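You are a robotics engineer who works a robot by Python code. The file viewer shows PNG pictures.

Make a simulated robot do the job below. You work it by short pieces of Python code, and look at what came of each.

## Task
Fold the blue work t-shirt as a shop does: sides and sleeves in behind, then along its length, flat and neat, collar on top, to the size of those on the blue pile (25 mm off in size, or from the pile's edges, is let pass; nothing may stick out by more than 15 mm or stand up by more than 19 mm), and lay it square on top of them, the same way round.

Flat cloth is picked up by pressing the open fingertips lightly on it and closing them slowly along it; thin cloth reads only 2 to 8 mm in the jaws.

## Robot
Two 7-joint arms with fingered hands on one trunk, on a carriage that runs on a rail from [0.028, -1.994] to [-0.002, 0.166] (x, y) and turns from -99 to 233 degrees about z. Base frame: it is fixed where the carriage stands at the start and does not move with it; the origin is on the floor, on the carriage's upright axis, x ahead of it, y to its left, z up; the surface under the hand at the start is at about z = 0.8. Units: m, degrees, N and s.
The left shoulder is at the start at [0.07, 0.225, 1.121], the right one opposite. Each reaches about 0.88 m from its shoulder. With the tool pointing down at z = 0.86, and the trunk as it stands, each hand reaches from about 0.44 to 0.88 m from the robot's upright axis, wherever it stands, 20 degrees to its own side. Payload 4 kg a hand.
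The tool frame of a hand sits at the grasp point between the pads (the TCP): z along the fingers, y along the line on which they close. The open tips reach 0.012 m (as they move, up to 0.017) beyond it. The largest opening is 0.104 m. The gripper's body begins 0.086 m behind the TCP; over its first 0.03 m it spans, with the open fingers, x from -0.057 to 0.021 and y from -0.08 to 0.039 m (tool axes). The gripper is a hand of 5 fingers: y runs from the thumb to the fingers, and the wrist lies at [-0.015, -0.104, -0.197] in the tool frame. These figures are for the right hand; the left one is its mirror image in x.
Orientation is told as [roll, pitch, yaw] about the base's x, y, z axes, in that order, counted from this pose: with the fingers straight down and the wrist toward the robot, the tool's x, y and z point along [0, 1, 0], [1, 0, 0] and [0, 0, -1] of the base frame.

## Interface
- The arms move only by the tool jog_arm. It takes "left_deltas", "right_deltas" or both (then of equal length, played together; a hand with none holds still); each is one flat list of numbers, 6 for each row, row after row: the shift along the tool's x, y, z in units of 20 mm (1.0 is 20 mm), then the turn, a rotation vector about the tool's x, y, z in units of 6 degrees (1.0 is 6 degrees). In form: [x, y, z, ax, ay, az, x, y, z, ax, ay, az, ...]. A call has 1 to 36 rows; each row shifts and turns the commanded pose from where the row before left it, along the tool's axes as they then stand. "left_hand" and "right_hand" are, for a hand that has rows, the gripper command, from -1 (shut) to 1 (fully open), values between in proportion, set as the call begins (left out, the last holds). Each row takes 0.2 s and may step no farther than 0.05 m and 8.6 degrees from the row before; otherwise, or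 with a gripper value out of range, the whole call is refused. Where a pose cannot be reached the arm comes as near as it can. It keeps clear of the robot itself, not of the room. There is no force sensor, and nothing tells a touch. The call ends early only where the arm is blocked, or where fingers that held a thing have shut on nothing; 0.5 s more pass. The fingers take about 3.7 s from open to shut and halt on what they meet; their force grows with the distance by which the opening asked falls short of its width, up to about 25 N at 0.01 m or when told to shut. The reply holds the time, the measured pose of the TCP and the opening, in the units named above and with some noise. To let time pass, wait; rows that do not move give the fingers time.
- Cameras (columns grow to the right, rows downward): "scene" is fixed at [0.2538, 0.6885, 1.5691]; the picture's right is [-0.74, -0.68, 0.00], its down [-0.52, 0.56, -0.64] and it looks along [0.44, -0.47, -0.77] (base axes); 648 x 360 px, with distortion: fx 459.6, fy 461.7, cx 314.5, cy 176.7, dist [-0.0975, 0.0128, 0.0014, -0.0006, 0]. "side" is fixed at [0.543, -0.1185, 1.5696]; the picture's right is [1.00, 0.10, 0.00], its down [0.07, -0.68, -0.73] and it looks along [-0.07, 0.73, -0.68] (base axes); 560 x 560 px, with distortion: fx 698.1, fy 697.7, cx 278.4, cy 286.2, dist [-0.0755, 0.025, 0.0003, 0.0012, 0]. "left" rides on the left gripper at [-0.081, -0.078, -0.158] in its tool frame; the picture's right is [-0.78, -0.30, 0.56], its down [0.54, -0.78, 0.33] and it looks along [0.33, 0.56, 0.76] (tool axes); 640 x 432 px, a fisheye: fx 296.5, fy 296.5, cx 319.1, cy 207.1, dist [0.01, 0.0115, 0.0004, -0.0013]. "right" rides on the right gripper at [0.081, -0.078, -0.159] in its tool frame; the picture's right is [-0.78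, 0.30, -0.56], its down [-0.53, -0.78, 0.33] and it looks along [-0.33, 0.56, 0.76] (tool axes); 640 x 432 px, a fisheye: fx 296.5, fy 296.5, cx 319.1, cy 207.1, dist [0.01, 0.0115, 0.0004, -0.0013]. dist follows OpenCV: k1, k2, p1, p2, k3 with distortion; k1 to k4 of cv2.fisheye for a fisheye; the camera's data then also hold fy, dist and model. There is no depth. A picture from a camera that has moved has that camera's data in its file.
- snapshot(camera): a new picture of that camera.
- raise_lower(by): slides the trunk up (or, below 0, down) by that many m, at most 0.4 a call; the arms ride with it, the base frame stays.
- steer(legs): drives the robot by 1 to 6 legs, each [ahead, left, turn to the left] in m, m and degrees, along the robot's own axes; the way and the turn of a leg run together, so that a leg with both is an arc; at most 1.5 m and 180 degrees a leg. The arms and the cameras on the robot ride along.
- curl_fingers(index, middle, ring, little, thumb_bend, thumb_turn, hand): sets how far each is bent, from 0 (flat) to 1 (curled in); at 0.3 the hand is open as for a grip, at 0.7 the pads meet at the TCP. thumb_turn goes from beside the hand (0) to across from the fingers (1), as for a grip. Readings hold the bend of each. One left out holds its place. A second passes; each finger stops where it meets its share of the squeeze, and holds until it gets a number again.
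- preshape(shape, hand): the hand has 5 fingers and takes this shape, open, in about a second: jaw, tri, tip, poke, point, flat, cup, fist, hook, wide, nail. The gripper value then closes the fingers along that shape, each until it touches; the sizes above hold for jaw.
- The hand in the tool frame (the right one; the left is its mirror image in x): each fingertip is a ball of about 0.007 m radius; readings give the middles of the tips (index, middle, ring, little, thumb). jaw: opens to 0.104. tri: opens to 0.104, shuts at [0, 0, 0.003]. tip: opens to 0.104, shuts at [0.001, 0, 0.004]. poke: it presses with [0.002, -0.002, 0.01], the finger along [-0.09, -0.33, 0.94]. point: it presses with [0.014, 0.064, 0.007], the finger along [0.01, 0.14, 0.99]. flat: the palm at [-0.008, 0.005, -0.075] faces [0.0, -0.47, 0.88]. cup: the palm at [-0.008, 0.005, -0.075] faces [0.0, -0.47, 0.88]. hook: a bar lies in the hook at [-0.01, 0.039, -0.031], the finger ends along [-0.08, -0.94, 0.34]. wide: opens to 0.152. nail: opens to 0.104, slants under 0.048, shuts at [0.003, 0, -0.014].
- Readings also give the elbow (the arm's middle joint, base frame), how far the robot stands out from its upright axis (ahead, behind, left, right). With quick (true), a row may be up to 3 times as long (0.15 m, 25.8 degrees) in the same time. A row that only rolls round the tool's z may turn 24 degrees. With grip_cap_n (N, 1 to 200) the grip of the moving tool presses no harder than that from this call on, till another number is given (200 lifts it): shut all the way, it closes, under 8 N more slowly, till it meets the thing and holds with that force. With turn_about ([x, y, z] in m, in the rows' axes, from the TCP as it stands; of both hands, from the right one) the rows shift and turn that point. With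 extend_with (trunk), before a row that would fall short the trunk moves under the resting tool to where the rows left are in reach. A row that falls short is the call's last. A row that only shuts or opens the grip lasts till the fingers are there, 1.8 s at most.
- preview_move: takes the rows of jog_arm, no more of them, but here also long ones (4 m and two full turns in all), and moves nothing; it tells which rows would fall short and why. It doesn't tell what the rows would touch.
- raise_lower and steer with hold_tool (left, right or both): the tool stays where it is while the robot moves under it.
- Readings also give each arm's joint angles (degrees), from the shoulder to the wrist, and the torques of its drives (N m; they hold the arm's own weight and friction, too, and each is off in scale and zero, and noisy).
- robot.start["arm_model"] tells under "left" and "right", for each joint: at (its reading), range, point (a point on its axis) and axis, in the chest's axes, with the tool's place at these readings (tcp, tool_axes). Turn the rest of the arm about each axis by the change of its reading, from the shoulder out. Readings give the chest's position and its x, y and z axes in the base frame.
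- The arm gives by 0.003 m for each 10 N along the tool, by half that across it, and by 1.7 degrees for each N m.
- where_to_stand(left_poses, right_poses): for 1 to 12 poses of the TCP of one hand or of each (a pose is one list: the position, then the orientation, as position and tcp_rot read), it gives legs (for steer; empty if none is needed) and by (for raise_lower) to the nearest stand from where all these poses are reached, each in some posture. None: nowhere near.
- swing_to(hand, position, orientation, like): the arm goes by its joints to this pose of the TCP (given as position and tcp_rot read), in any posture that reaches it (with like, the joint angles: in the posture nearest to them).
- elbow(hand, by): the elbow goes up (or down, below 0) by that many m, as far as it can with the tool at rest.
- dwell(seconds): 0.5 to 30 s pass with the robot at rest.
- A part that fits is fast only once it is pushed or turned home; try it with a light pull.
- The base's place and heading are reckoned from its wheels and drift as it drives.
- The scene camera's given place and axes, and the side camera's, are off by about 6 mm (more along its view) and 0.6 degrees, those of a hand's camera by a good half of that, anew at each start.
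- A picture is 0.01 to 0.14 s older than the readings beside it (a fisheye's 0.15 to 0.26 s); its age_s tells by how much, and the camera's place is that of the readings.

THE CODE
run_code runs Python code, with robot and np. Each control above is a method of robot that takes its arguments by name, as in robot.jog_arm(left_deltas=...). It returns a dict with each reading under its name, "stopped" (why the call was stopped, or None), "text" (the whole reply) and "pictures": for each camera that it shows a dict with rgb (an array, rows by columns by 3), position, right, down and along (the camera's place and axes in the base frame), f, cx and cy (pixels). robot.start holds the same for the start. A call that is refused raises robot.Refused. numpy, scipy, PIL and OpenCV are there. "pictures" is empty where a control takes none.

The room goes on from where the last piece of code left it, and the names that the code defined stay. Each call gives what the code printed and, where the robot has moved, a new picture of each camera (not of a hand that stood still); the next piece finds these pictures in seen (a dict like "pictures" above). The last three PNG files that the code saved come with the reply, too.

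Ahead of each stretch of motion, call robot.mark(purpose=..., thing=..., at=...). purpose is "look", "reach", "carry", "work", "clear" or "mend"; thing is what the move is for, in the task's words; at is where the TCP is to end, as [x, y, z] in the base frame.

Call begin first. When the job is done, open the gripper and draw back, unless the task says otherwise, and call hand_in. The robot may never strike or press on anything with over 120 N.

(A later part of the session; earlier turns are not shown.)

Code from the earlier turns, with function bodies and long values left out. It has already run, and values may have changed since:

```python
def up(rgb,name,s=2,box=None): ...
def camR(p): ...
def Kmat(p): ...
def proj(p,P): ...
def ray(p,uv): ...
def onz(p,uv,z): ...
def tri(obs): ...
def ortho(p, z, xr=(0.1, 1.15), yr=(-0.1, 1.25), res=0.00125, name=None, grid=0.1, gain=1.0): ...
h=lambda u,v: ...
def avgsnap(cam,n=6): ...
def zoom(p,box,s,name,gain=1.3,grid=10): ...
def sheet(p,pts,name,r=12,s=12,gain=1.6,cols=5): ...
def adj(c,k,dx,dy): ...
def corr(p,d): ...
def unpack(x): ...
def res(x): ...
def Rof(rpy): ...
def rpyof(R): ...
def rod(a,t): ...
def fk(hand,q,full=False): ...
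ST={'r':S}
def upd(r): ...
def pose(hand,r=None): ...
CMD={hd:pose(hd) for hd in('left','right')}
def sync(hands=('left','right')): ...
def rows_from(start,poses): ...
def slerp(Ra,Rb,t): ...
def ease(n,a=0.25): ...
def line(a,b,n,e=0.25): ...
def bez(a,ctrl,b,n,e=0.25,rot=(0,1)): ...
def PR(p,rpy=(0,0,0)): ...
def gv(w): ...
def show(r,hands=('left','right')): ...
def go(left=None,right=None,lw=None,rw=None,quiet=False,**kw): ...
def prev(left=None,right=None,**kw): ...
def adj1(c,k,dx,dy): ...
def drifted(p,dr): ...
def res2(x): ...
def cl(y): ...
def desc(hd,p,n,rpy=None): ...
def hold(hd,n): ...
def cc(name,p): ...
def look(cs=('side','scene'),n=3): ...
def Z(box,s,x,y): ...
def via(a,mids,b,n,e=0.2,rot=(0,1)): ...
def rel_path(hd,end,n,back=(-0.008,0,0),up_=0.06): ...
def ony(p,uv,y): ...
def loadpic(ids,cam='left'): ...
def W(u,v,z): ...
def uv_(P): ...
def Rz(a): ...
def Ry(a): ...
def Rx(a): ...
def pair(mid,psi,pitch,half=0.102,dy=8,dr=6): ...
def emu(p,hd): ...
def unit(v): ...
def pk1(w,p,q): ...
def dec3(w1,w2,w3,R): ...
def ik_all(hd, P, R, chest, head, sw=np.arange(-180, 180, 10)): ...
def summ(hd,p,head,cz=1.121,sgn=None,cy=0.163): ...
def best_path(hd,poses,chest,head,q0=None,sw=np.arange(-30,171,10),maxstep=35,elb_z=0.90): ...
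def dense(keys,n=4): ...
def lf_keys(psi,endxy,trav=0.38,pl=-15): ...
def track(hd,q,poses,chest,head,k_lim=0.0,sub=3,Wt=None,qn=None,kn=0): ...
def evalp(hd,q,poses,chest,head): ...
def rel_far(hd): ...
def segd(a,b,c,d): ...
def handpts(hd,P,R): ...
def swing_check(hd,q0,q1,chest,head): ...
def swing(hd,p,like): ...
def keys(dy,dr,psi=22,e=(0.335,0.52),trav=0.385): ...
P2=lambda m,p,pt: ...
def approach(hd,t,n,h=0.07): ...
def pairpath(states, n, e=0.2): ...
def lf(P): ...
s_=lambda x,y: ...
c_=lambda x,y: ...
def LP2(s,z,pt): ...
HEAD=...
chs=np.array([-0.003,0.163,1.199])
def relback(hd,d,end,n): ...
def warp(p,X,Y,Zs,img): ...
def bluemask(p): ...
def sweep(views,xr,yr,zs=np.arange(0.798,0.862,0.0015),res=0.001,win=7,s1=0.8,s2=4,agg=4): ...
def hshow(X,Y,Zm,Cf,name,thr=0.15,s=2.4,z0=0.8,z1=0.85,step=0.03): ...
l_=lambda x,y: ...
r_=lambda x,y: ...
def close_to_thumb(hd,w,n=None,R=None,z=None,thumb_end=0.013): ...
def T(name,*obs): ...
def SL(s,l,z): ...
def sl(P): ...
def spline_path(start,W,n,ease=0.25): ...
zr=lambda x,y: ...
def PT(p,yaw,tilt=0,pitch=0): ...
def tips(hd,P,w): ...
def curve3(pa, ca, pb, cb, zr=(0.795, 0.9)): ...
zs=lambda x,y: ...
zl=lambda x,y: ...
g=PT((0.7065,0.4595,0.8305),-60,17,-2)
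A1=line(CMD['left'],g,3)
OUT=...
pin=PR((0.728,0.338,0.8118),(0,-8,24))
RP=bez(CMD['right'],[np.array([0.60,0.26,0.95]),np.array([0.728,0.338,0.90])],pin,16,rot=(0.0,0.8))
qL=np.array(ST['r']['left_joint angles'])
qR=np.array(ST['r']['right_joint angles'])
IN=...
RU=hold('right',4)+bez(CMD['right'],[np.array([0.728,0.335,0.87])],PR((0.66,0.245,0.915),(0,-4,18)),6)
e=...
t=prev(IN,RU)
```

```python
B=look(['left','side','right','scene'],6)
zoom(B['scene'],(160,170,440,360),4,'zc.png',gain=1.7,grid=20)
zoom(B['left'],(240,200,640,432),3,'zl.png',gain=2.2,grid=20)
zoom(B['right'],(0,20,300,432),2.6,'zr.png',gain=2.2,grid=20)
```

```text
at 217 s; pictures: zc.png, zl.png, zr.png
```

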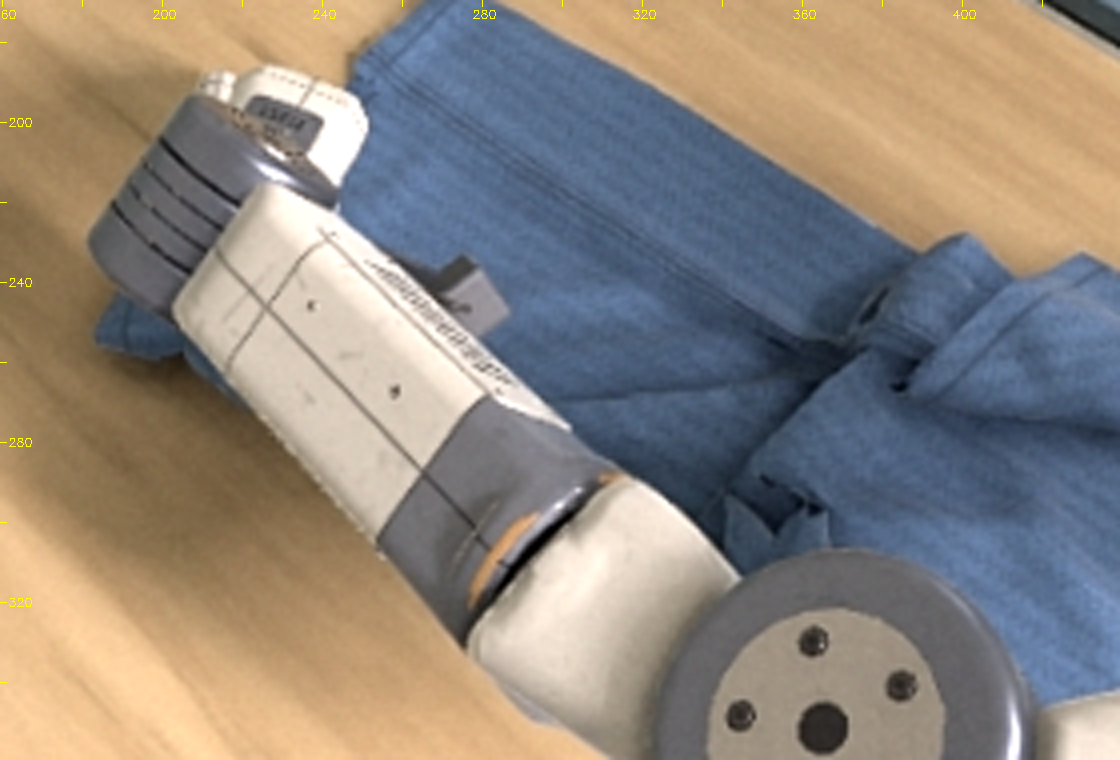

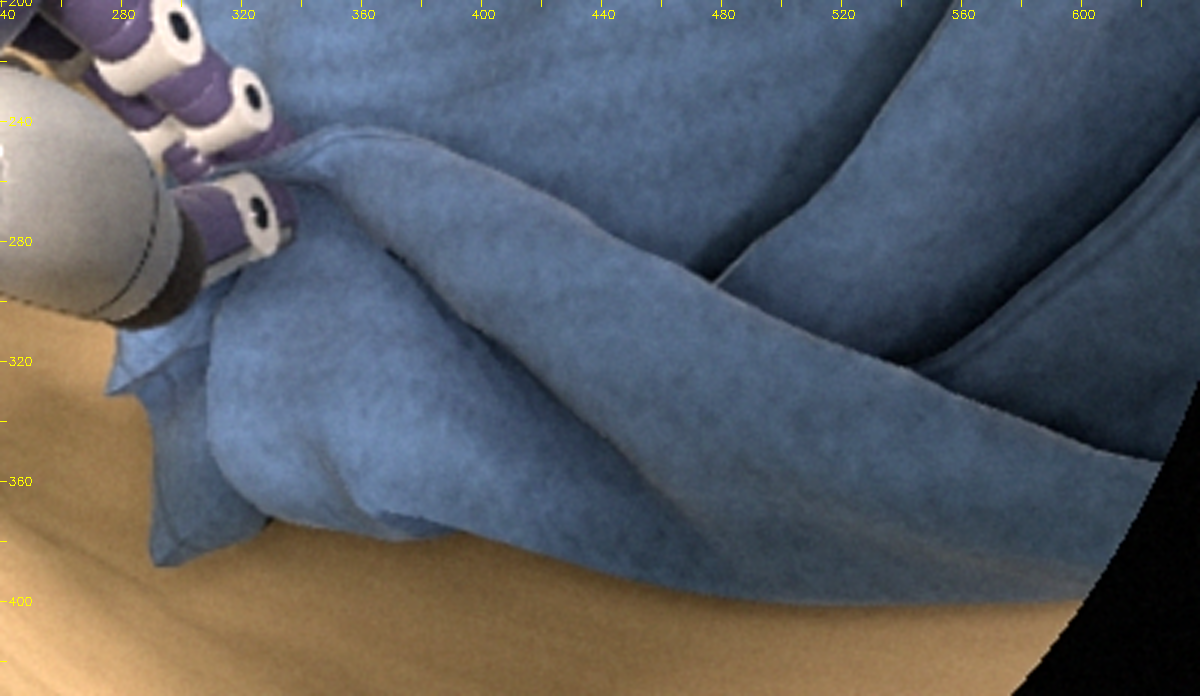

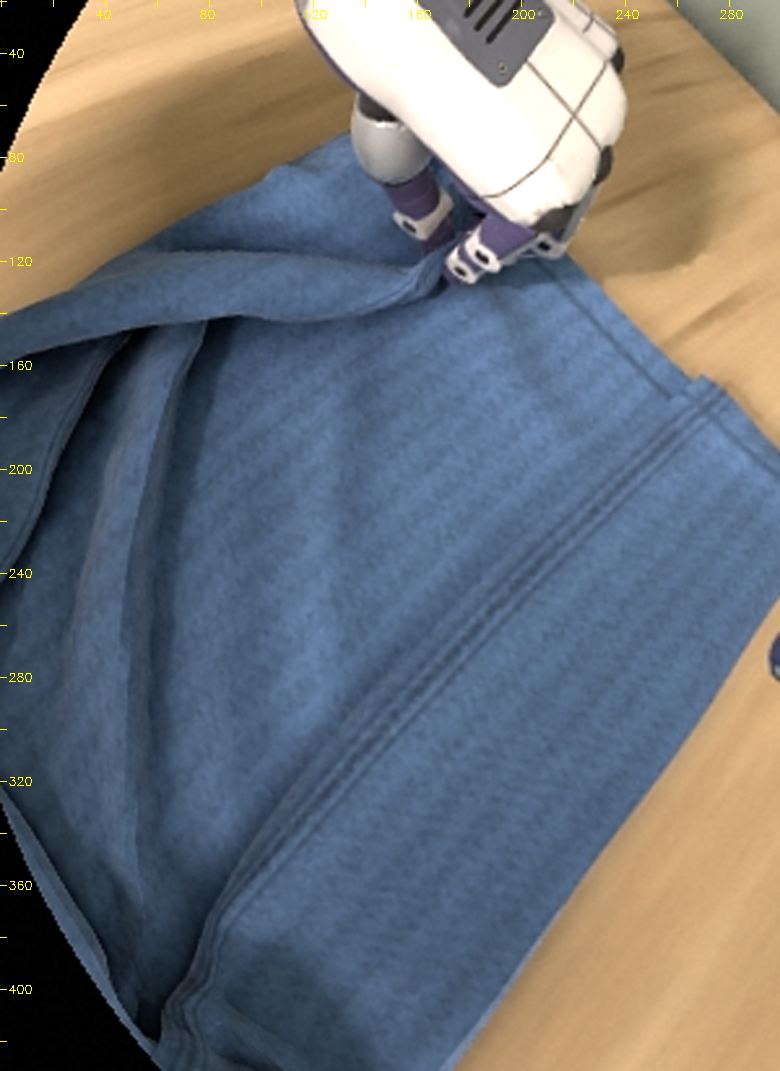

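```python
a=CMD['left']; ty=a[1][:,1].copy(); ty[2]=0; ty/=np.linalg.norm(ty)
b=PT(a[0]+ty*0.012+np.array([0,0,0.002]),-62,17,-2)
c_=PT((0.715,0.435,0.885),-55,22,-4)
P_=line(a,b,5,e=0.05)+bez(b,[b[0]+np.array([0,0,0.04])],c_,5)
t=prev(P_,None); print(t)
r=go(left=P_,lw=0.042)
B=look(['left','side','right','scene'],6)
zoom(B['left'],(220,160,560,432),3.4,'zl.png',gain=2.2,grid=20)
zoom(B['right'],(0,20,280,220),4,'zr.png',gain=2.2,grid=20)
zoom(B['scene'],(160,190,300,310),7,'zc.png',gain=1.7,grid=10)
```

```text
every row is in reach
t 219.2 stopped None base [-0.0008, 0.1621, 12.4] chest [-0.0027, 0.163, 1.1999]
  left [0.7138 0.4333 0.884 ] [21.9, -3.9, -55.0] err mm [-1.2 -1.7 -1. ] w 0.0428 elbow [0.294, 0.58, 1.12] q [75.2, 23.7, -85.8, 55.0, 93.5, -36.5, -50.2]
at 219 s; pictures: scene, left, side, zl.png, zr.png, zc.png
```

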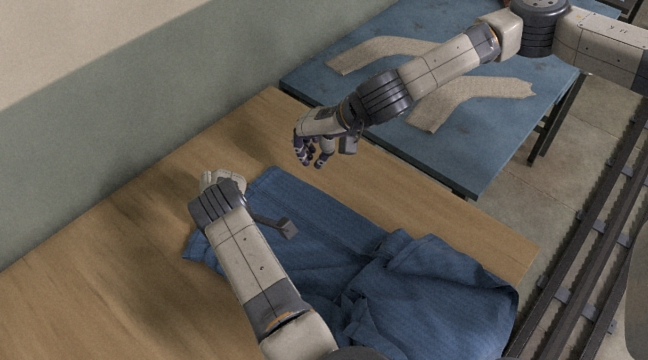

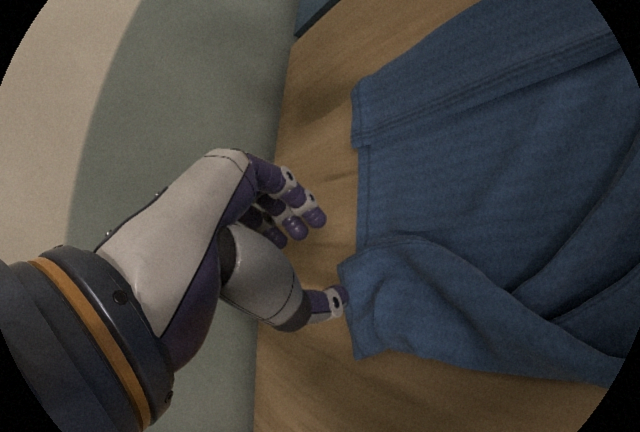

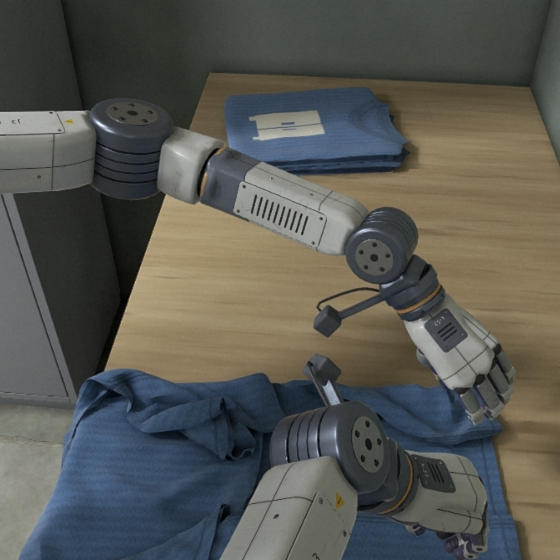

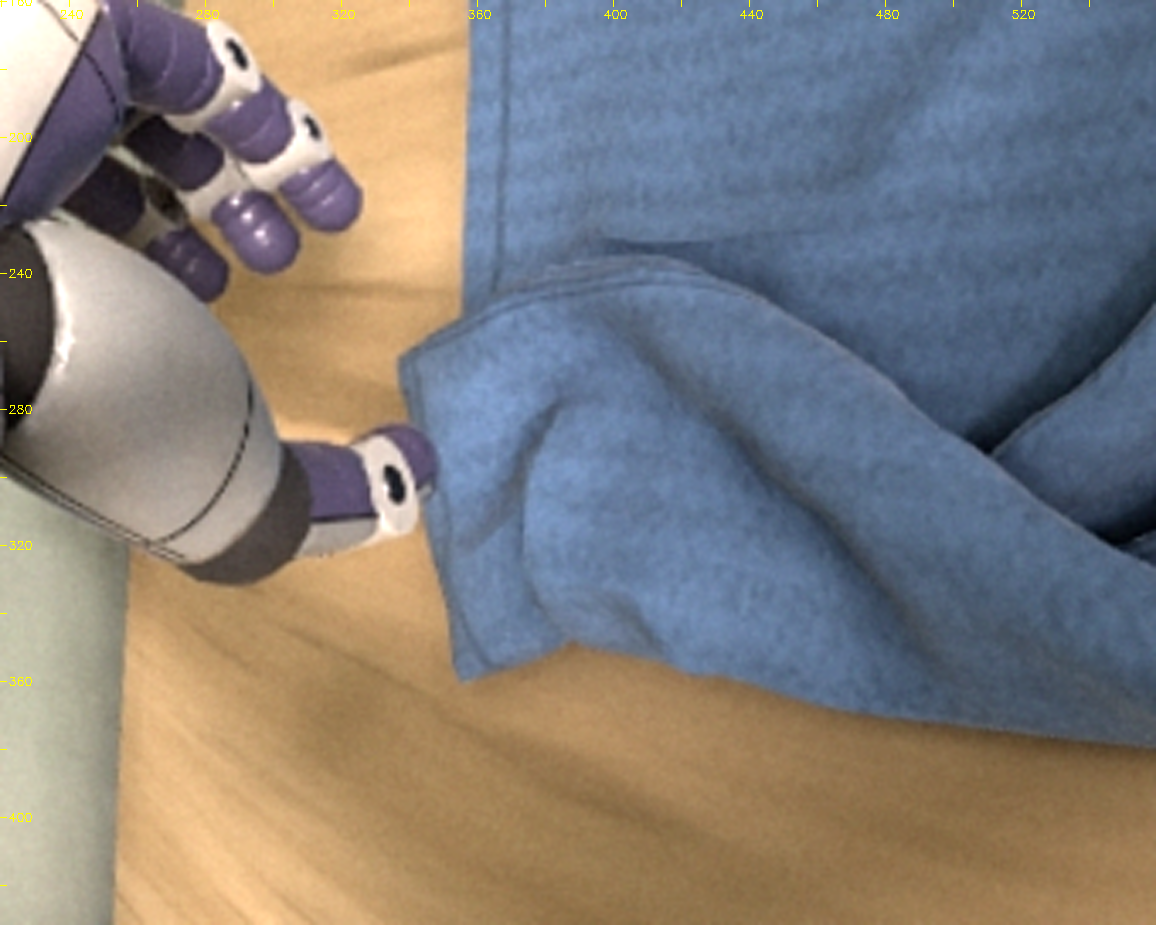

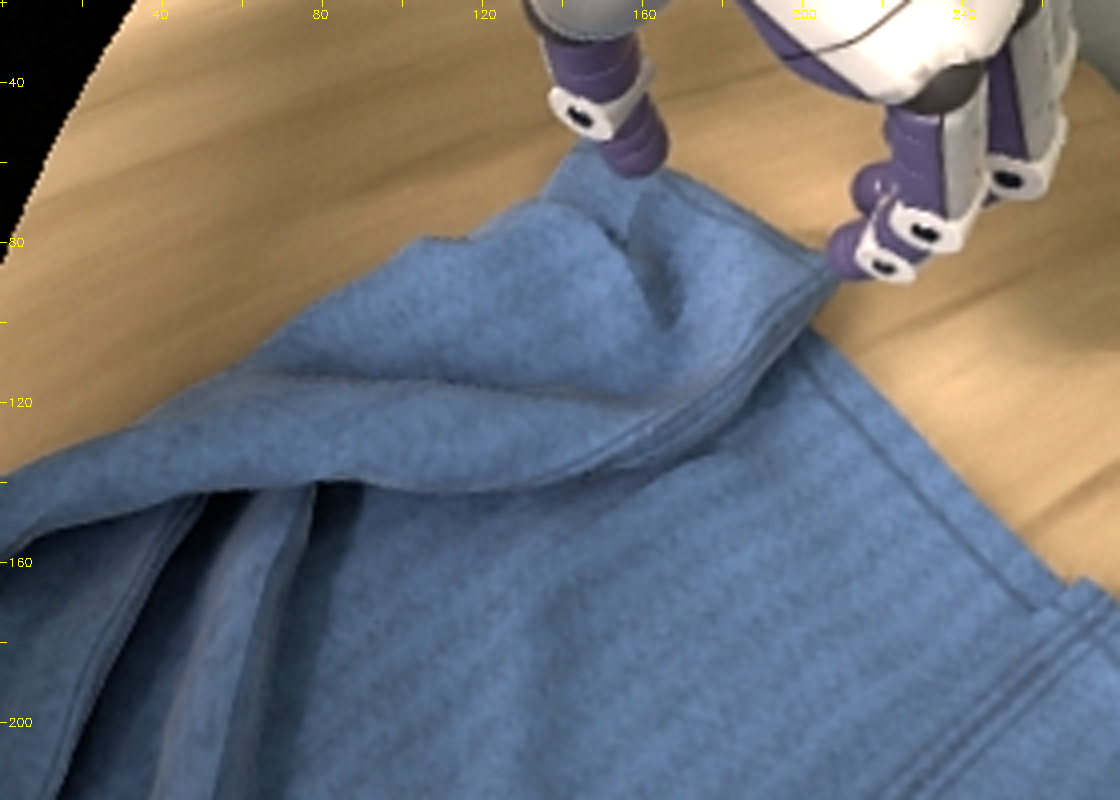

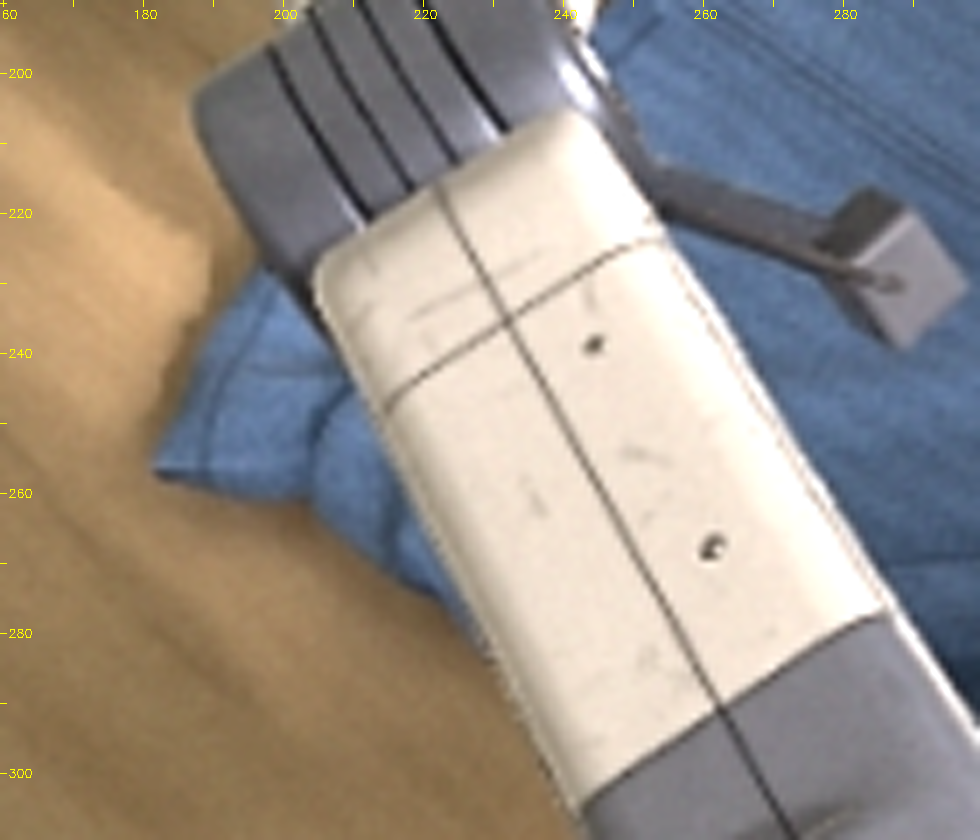

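```python
zl=lambda x,y:(220+x/3.4,160+y/3.4)
zr=lambda x,y:(0+x/4,20+y/4)
T('flap corner',('left',zl(400,358)),('right',zr(832,262)))
T('flap corner s',('left',zl(400,358)),('side',(504,429)))
T('fold end',('left',zl(461,682)),('scene',(160+152/7,190+468/7)))
T('right flap corner',('left',(353,146)),('right',zr(1082,578)))
leftC=[zl(*p) for p in ((400,358),(470,315),(550,288),(640,272),(710,278),(800,325))]
rightC=[zr(*p) for p in ((832,262),(790,305),(740,355),(690,400),(620,440),(540,475),(440,492))]
print(curve3(B['left'],leftC,B['right'],rightC))
X,Y,Zm,Cf=sweep([B['left'],B['right']],(0.52,0.80),(0.30,0.56),zs=np.arange(0.795,0.86,0.001),res=0.001,win=7,agg=4)
hshow(X,Y,Zm,Cf,'h.png',s=4,z0=0.795,z1=0.85,step=0.014)
ortho(B['left'],0.815,(0.52,0.80),(0.30,0.56),res=0.0003,name='o2.png',grid=0.02,gain=2.0)
```

```text
flap corner (array([0.77707284, 0.44411452, 0.82165842]), [0.0013, 0.0013])
flap corner s (array([0.78778556, 0.44483516, 0.81244313]), [0.0008, 0.0008])
fold end (array([0.74456076, 0.52851137, 0.81464649]), [0.0004, 0.0004])
right flap corner (array([0.77613355, 0.32381737, 0.81473714]), [0.0006, 0.0006])
[[0.7747 0.4436 0.822  0.0385]
 [0.741  0.4301 0.828  0.1348]
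 [0.7155 0.4225 0.827  0.1553]
 [0.6883 0.4186 0.8285 0.1368]
 [0.6703 0.4196 0.8285 0.2339]
 [0.6524 0.4279 0.8225 0.2448]]
at 219 s; pictures: h.png, o2.png
```

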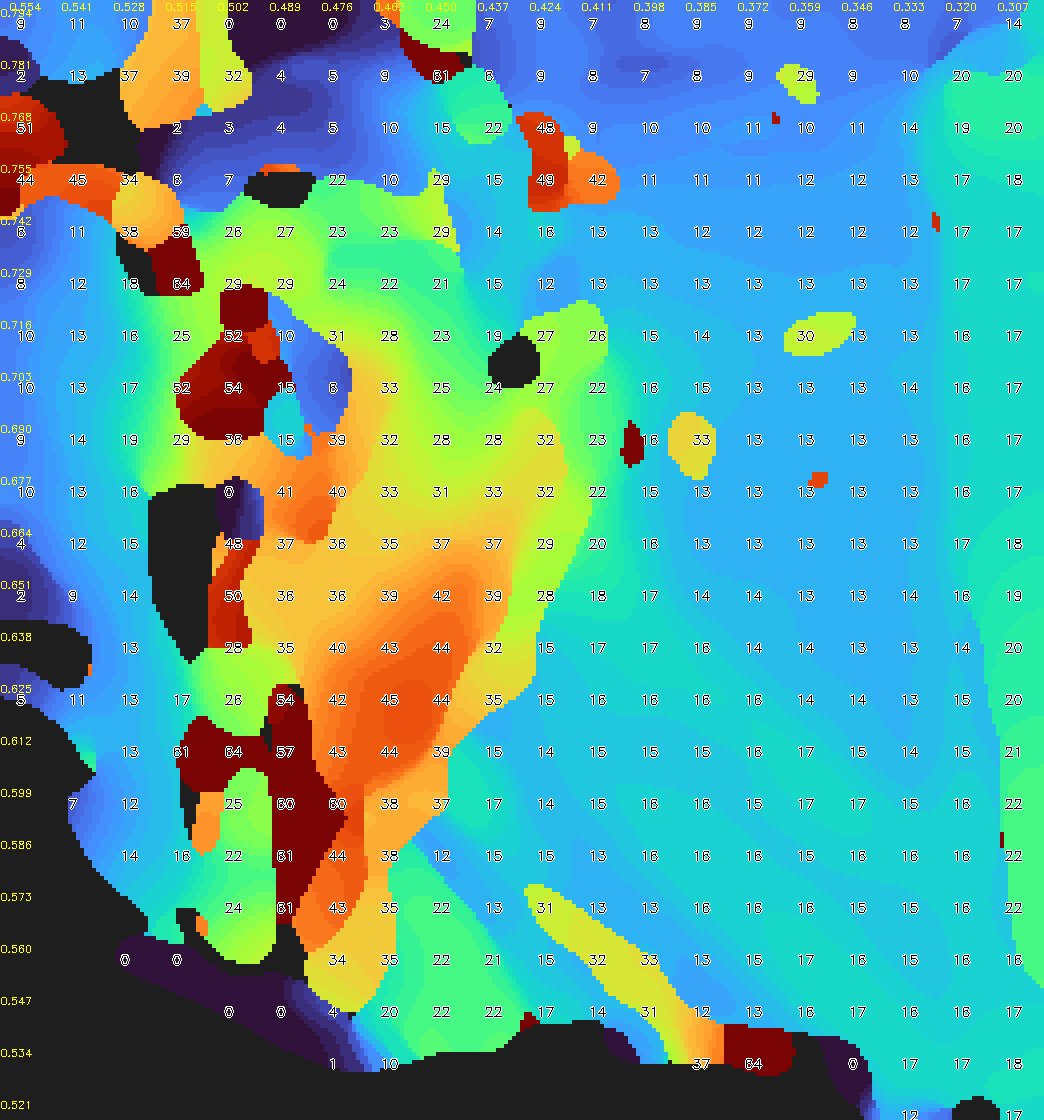

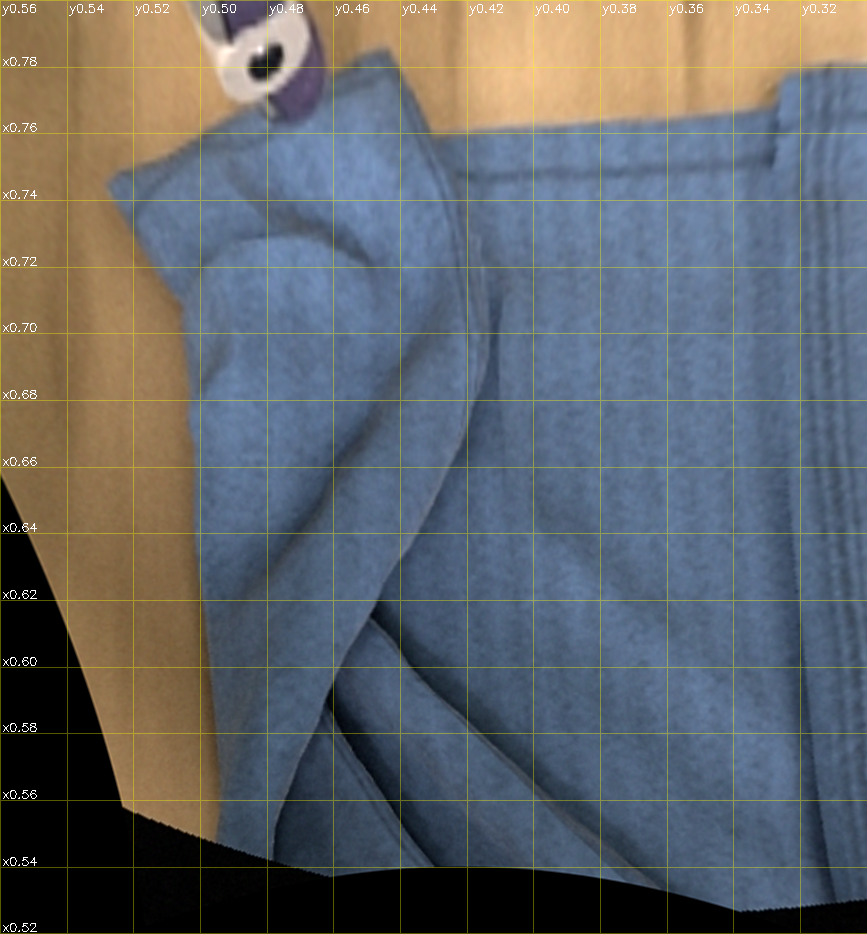

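```python
qL=np.array(ST['r']['left_joint angles']); qR=np.array(ST['r']['right_joint angles'])
def lowest(hd,P,w=0):
    t=tips(hd,P,w); return min(v[2] for v in t.values())-0.007
def presspose(hd,xy,zsurf,yaw,pitch,tilt=0,w=0.0):
    P=PT((0,0,0),yaw,tilt,pitch); t=tips(hd,P,w); k=min(t,key=lambda k:t[k][2])
    return PT(np.array([xy[0],xy[1],zsurf+0.007])-t[k],yaw,tilt,pitch)
def track_trunk(hd,q,P,z0,z1):
    for z in np.linspace(z0,z1,8)[1:]:
        q=evalp(hd,q,[P],np.array([chs[0],chs[1],z]),HEAD)[2][-1]
    return q
dvec=np.array([0.104,0.002,0])
for cz in (1.06,1.03,1.0):
  for pit in (-24,-28,-32):
    ch=np.array([chs[0],chs[1],cz])
    pl=presspose('left',(0.735,0.468),0.8030,0,pit); pr=presspose('right',(0.755,0.280),0.8030,22,pit)
    Lp=bez(CMD['left'],[pl[0]+np.array([0,0,0.05])],pl,10)+line(pl,(pl[0]+dvec,pl[1]),8)
    Rp=bez(CMD['right'],[pr[0]+np.array([0,0,0.06])],pr,10)+line(pr,(pr[0]+dvec,pr[1]),8)
    eL=evalp('left',track_trunk('left',qL,CMD['left'],1.2,cz),Lp,ch,HEAD); eR=evalp('right',track_trunk('right',qR,CMD['right'],1.2,cz),Rp,ch,HEAD)
    print(cz,pit,'L',round(eL[0],1),round(eL[1],4),np.round(eL[2][-1]),round(eL[3][:,2].min(),3),'R',round(eR[0],1),round(eR[1],4),np.round(eR[2][-1]),round(eR[3][:,2].min(),3))
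```

```text
1.06 -24 L 0.0 0.5031 [ 92. -23. -42.   2. 126. -27. -89.] 0.988 R 25.5 0.0 [ 81.   2. -92.  26.  57. -24.  36.] 1.002
1.06 -28 L 24.7 0.0 [ 79.   2. -80.  13.  81. -16.  -3.] 0.966 R 28.7 0.0 [ 81.   6. -95.  32.  43. -22.  53.] 0.993
1.06 -32 L 30.0 0.0 [ 78.   7. -87.  24.  62. -11.  24.] 0.941 R 30.9 0.0 [ 80.   8. -95.  37.  26. -21.  68.] 0.983
1.03 -24 L 17.2 0.0423 [ 83.  -6. -72.   2.  91. -24. -22.] 0.98 R 27.4 0.0 [ 83.   4. -91.  30.  56. -27.  37.] 0.987
1.03 -28 L 29.0 0.0 [ 81.   6. -85.  22.  72. -19.  11.] 0.96 R 30.4 0.0 [ 83.   7. -94.  36.  44. -25.  51.] 0.979
1.03 -32 L 32.6 0.0 [ 80.  10. -86.  29.  57. -15.  29.] 0.936 R 32.5 0.0 [ 82.   9. -94.  40.  31. -24.  64.] 0.97
1.0 -24 L 23.6 0.0 [ 85.   1. -80.  11.  83. -26.  -4.] 0.971 R 28.5 0.0 [ 86.   5. -89.  32.  57. -30.  36.] 0.973
1.0 -28 L 30.9 0.0 [ 84.   8. -86.  26.  71. -22.  15.] 0.953 R 31.4 0.0 [ 85.   8. -92.  38.  47. -28.  48.] 0.965
1.0 -32 L 34.2 0.0 [ 83.  11. -87.  33.  57. -18.  30.] 0.931 R 33.6 0.0 [ 85.  11. -93.  43.  35. -26.  60.] 0.956
at 219 s; pictures: none, as the robot has not moved
```

```python
robot.mark(purpose='mend',thing='hem of the blue work t-shirt',at=[0.74,0.468,0.817])
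r=robot.raise_lower(by=-0.17,hold_tool='both'); upd(r); show(r); sync()
chs=np.array(r['chest position'])
qL=np.array(r['left_joint angles']); qR=np.array(r['right_joint angles'])
pl=presspose('left',(0.735,0.468),0.8032,0,-30,w=0.004); pr=presspose('right',(0.755,0.280),0.8032,22,-26,w=0.004)
Lp=bez(CMD['left'],[pl[0]+np.array([0,0,0.06])],pl,11,rot=(0,0.85)); Rp=bez(CMD['right'],[pr[0]+np.array([0,0,0.07])],pr,11,rot=(0,0.85))
Ld=line(pl,(pl[0]+dvec,pl[1]),10); Rd=line(pr,(pr[0]+dvec,pr[1]),10)
t=prev(Lp+Ld,Rp+Rd); print(t)
if t.startswith('every'):
    r=go(left=Lp,right=Rp,lw=0.004,rw=0.004)
```

```text
t 222.3 stopped None base [-0.0008, 0.1621, 12.4] chest [-0.0029, 0.1629, 1.03]
  left [0.7141 0.4331 0.8857] [21.9, -3.9, -55.0] err mm [-0.9 -1.9  0.7] w 0.0428 elbow [0.295, 0.594, 1.038] q [91.1, 26.2, -84.9, 60.5, 96.1, -50.3, -42.5]
  right [0.66   0.2449 0.9154] [0.0, -4.1, 18.0] err mm [ 0.  -0.1  0.4] w 0.0058 elbow [0.446, -0.106, 1.068] q [96.7, 26.6, -87.0, 87.9, 61.1, -73.6, 59.4]
every row is in reach
t 224.9 stopped None base [-0.0008, 0.1621, 12.4] chest [-0.003, 0.1629, 1.0296]
  left [0.7429 0.4682 0.818 ] [0.1, -30.3, 0.0] err mm [-0.1  0.2 -0.3] w 0.0026 elbow [0.263, 0.618, 0.945] q [72.9, 31.7, -77.5, 74.0, 25.6, -35.2, 55.5]
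  right [0.7624 0.283  0.8185] [0.0, -25.6, 22.2] err mm [-0.5 -0.2  0.8] w 0.0051 elbow [0.45, -0.079, 0.984] q [81.9, 21.9, -90.5, 74.1, 27.0, -46.1, 69.6]
at 225 s; pictures: scene, right, left, side
```

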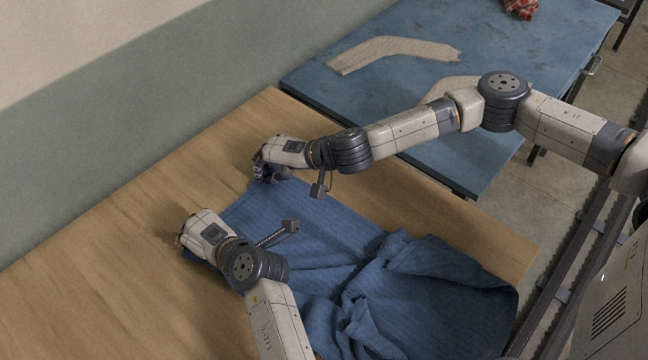

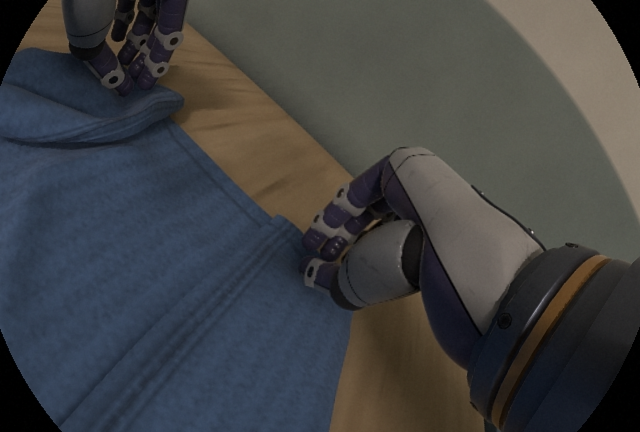

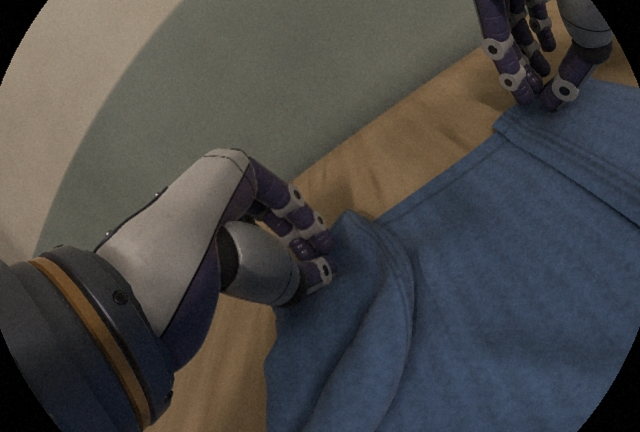

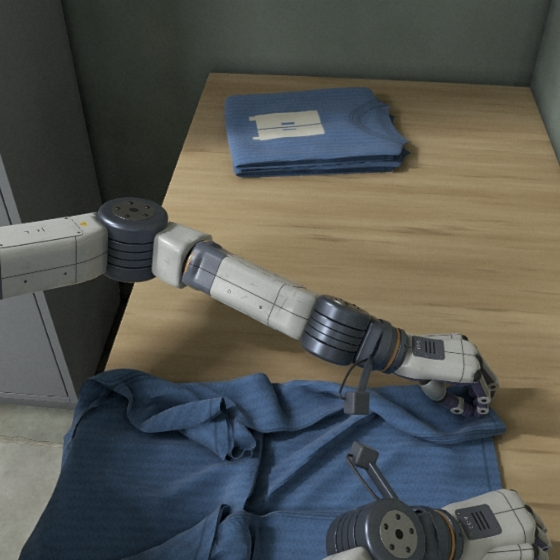

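```python
def wtips(hd):
    r=ST['r']; P,R=pose(hd); return np.round(np.array(r[hd+'_fingertips'])@R.T+P,4)
print(wtips('left')); print(wtips('right'))
dl=np.array([0,0,-0.0025]); dr=np.array([0,0,-0.0015])
Ld=[(pl[0]+dl,pl[1])]+line((pl[0]+dl,pl[1]),(pl[0]+dl+dvec,pl[1]),10); Rd=[(pr[0]+dr,pr[1])]+line((pr[0]+dr,pr[1]),(pr[0]+dr+dvec,pr[1]),10)
r=go(left=Ld[:6],right=Rd[:6])
print(wtips('left')[4],wtips('right')[4])
```

```text
[[0.7501 0.4623 0.819 ]
 [0.7508 0.4793 0.8179]
 [0.747  0.4951 0.8207]
 [0.741  0.5101 0.8309]
 [0.7395 0.467  0.8139]]
[[0.7694 0.2928 0.8183]
 [0.7763 0.2762 0.8185]
 [0.7818 0.2614 0.822 ]
 [0.7834 0.2458 0.8339]
 [0.7565 0.2807 0.8128]]
t 226.6 stopped None base [-0.0008, 0.1621, 12.4] chest [-0.0041, 0.1627, 1.0293]
  left [0.794  0.4682 0.8178] [0.1, -30.3, -0.1] err mm [-1.  -0.8  2. ] w 0.0022 elbow [0.299, 0.575, 0.957] q [76.3, 22.5, -79.8, 55.8, 34.0, -27.6, 47.4]
  right [0.8128 0.2846 0.8192] [0.2, -25.6, 22.1] err mm [-2.1  0.4  3. ] w 0.0053 elbow [0.452, -0.044, 0.99] q [83.3, 16.0, -92.1, 57.6, 34.8, -36.8, 61.8]
[0.7906 0.4682 0.8126] [0.8055 0.2815 0.8125]
at 227 s; pictures: scene, right, left, side
```

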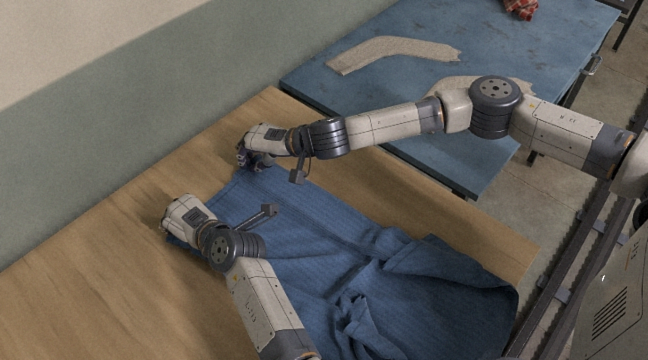

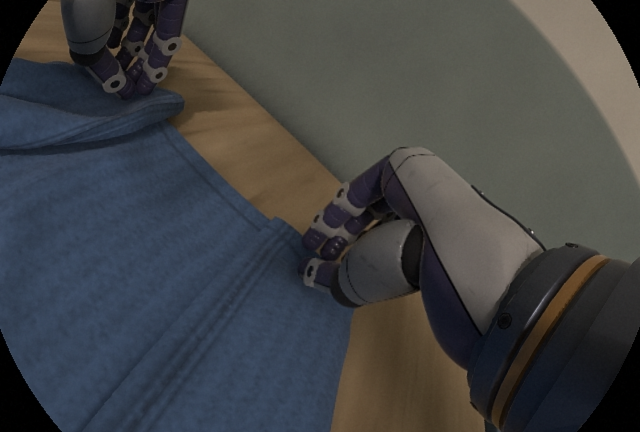

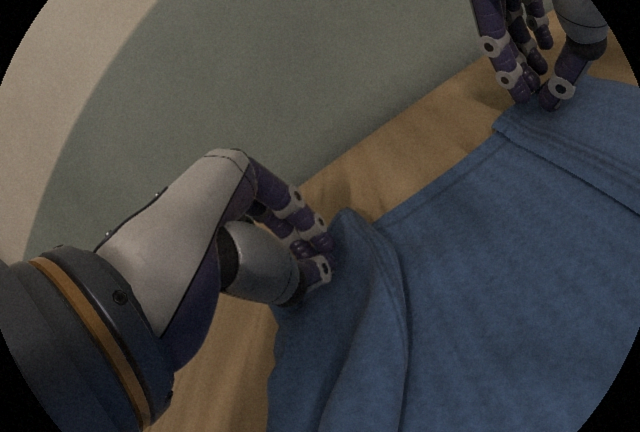

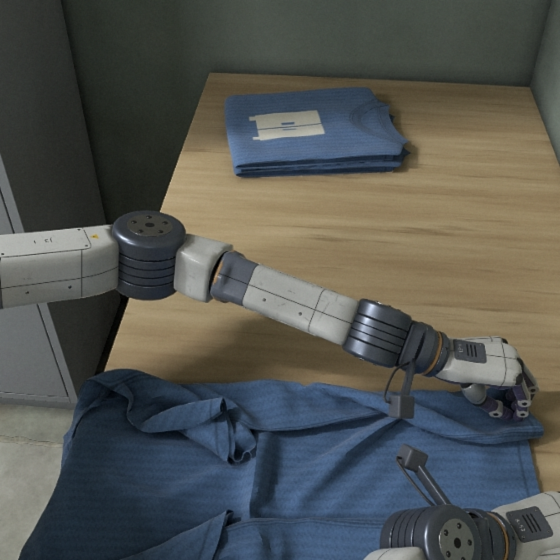

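```python
r=go(left=Ld[6:],right=Rd[6:])
B=look(['left','side','right','scene'],4)
ortho(B['side'],0.81,(0.17,0.92),(0.12,0.60),res=0.0007,name='o2.png',grid=0.05,gain=1.6)
ortho(B['scene'],0.81,(0.17,0.92),(0.12,0.60),res=0.0007,name='o1.png',grid=0.05,gain=1.6)
```

```text
t 228.1 stopped None base [-0.0008, 0.1621, 12.4] chest [-0.0042, 0.1626, 1.0293]
  left [0.8454 0.4697 0.8181] [0.1, -30.3, -0.1] err mm [-1.6 -0.3  2.3] w 0.002 elbow [0.339, 0.494, 0.973] q [80.0, 7.6, -82.7, 25.4, 63.7, -17.2, 17.9]
  right [0.8652 0.2852 0.8198] [0.4, -26.1, 21.7] err mm [-1.7  0.   3.6] w 0.0015 elbow [0.447, 0.017, 0.988] q [83.1, 5.8, -91.1, 32.7, 50.4, -26.2, 43.0]
at 228 s; pictures: scene, right, left, side, o2.png, o1.png
```

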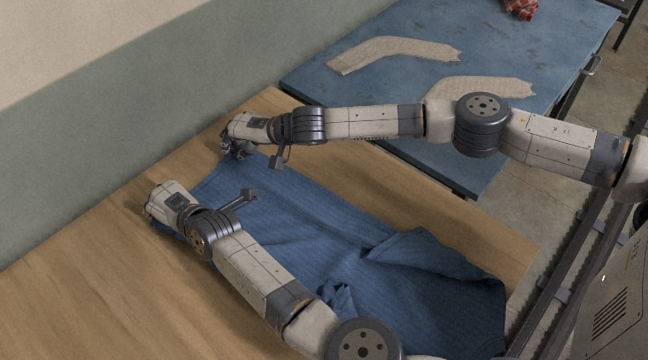

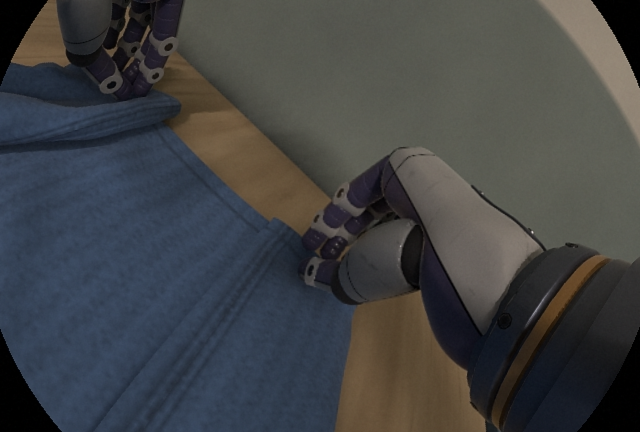

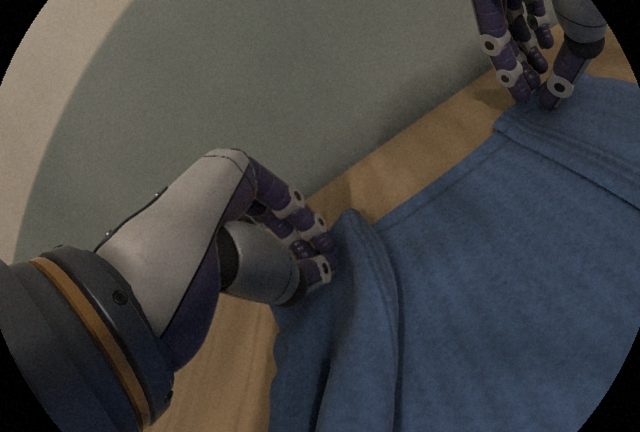

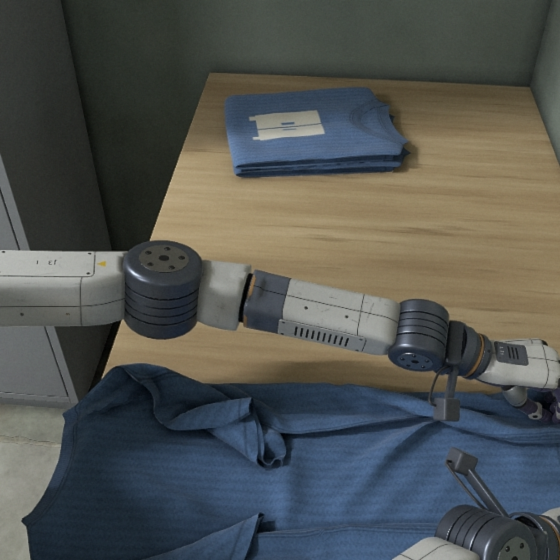

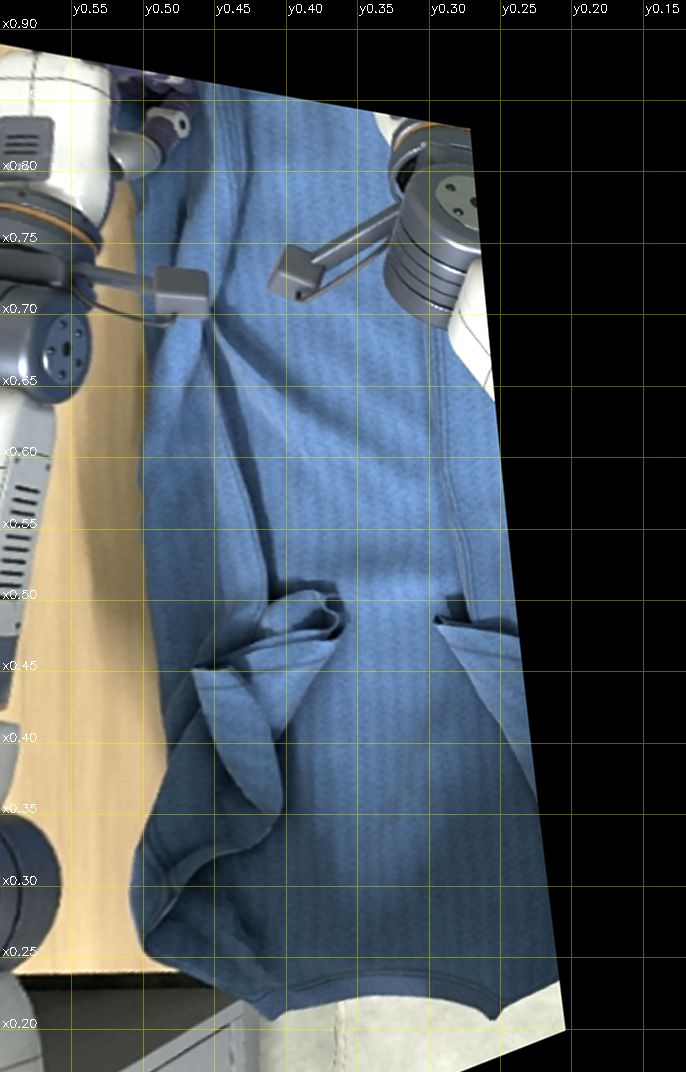

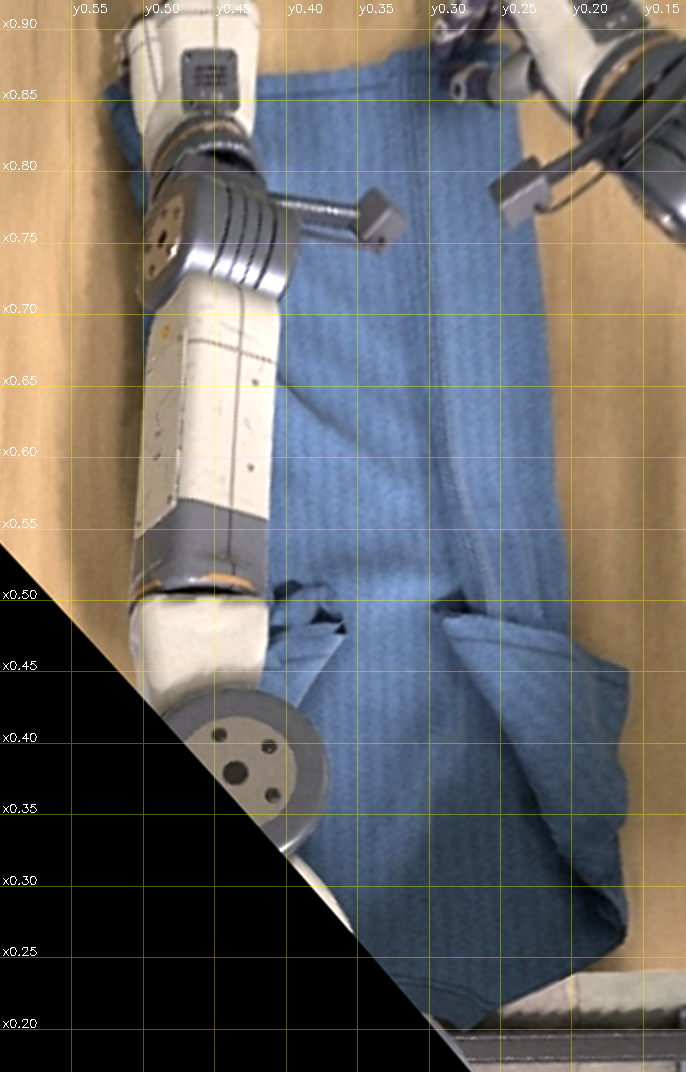

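```python
B=look(['left','side','right','scene'],8)
zoom(B['side'],(250,360,560,500),4,'zs.png',gain=1.7,grid=20)
ortho(B['left'],0.815,(0.66,0.92),(0.36,0.58),res=0.0003,name='o2.png',grid=0.02,gain=2.0)
zoom(B['right'],(0,40,220,200),5,'zr.png',gain=2.2,grid=20)
```

```text
at 228 s; pictures: zs.png, o2.png, zr.png
```

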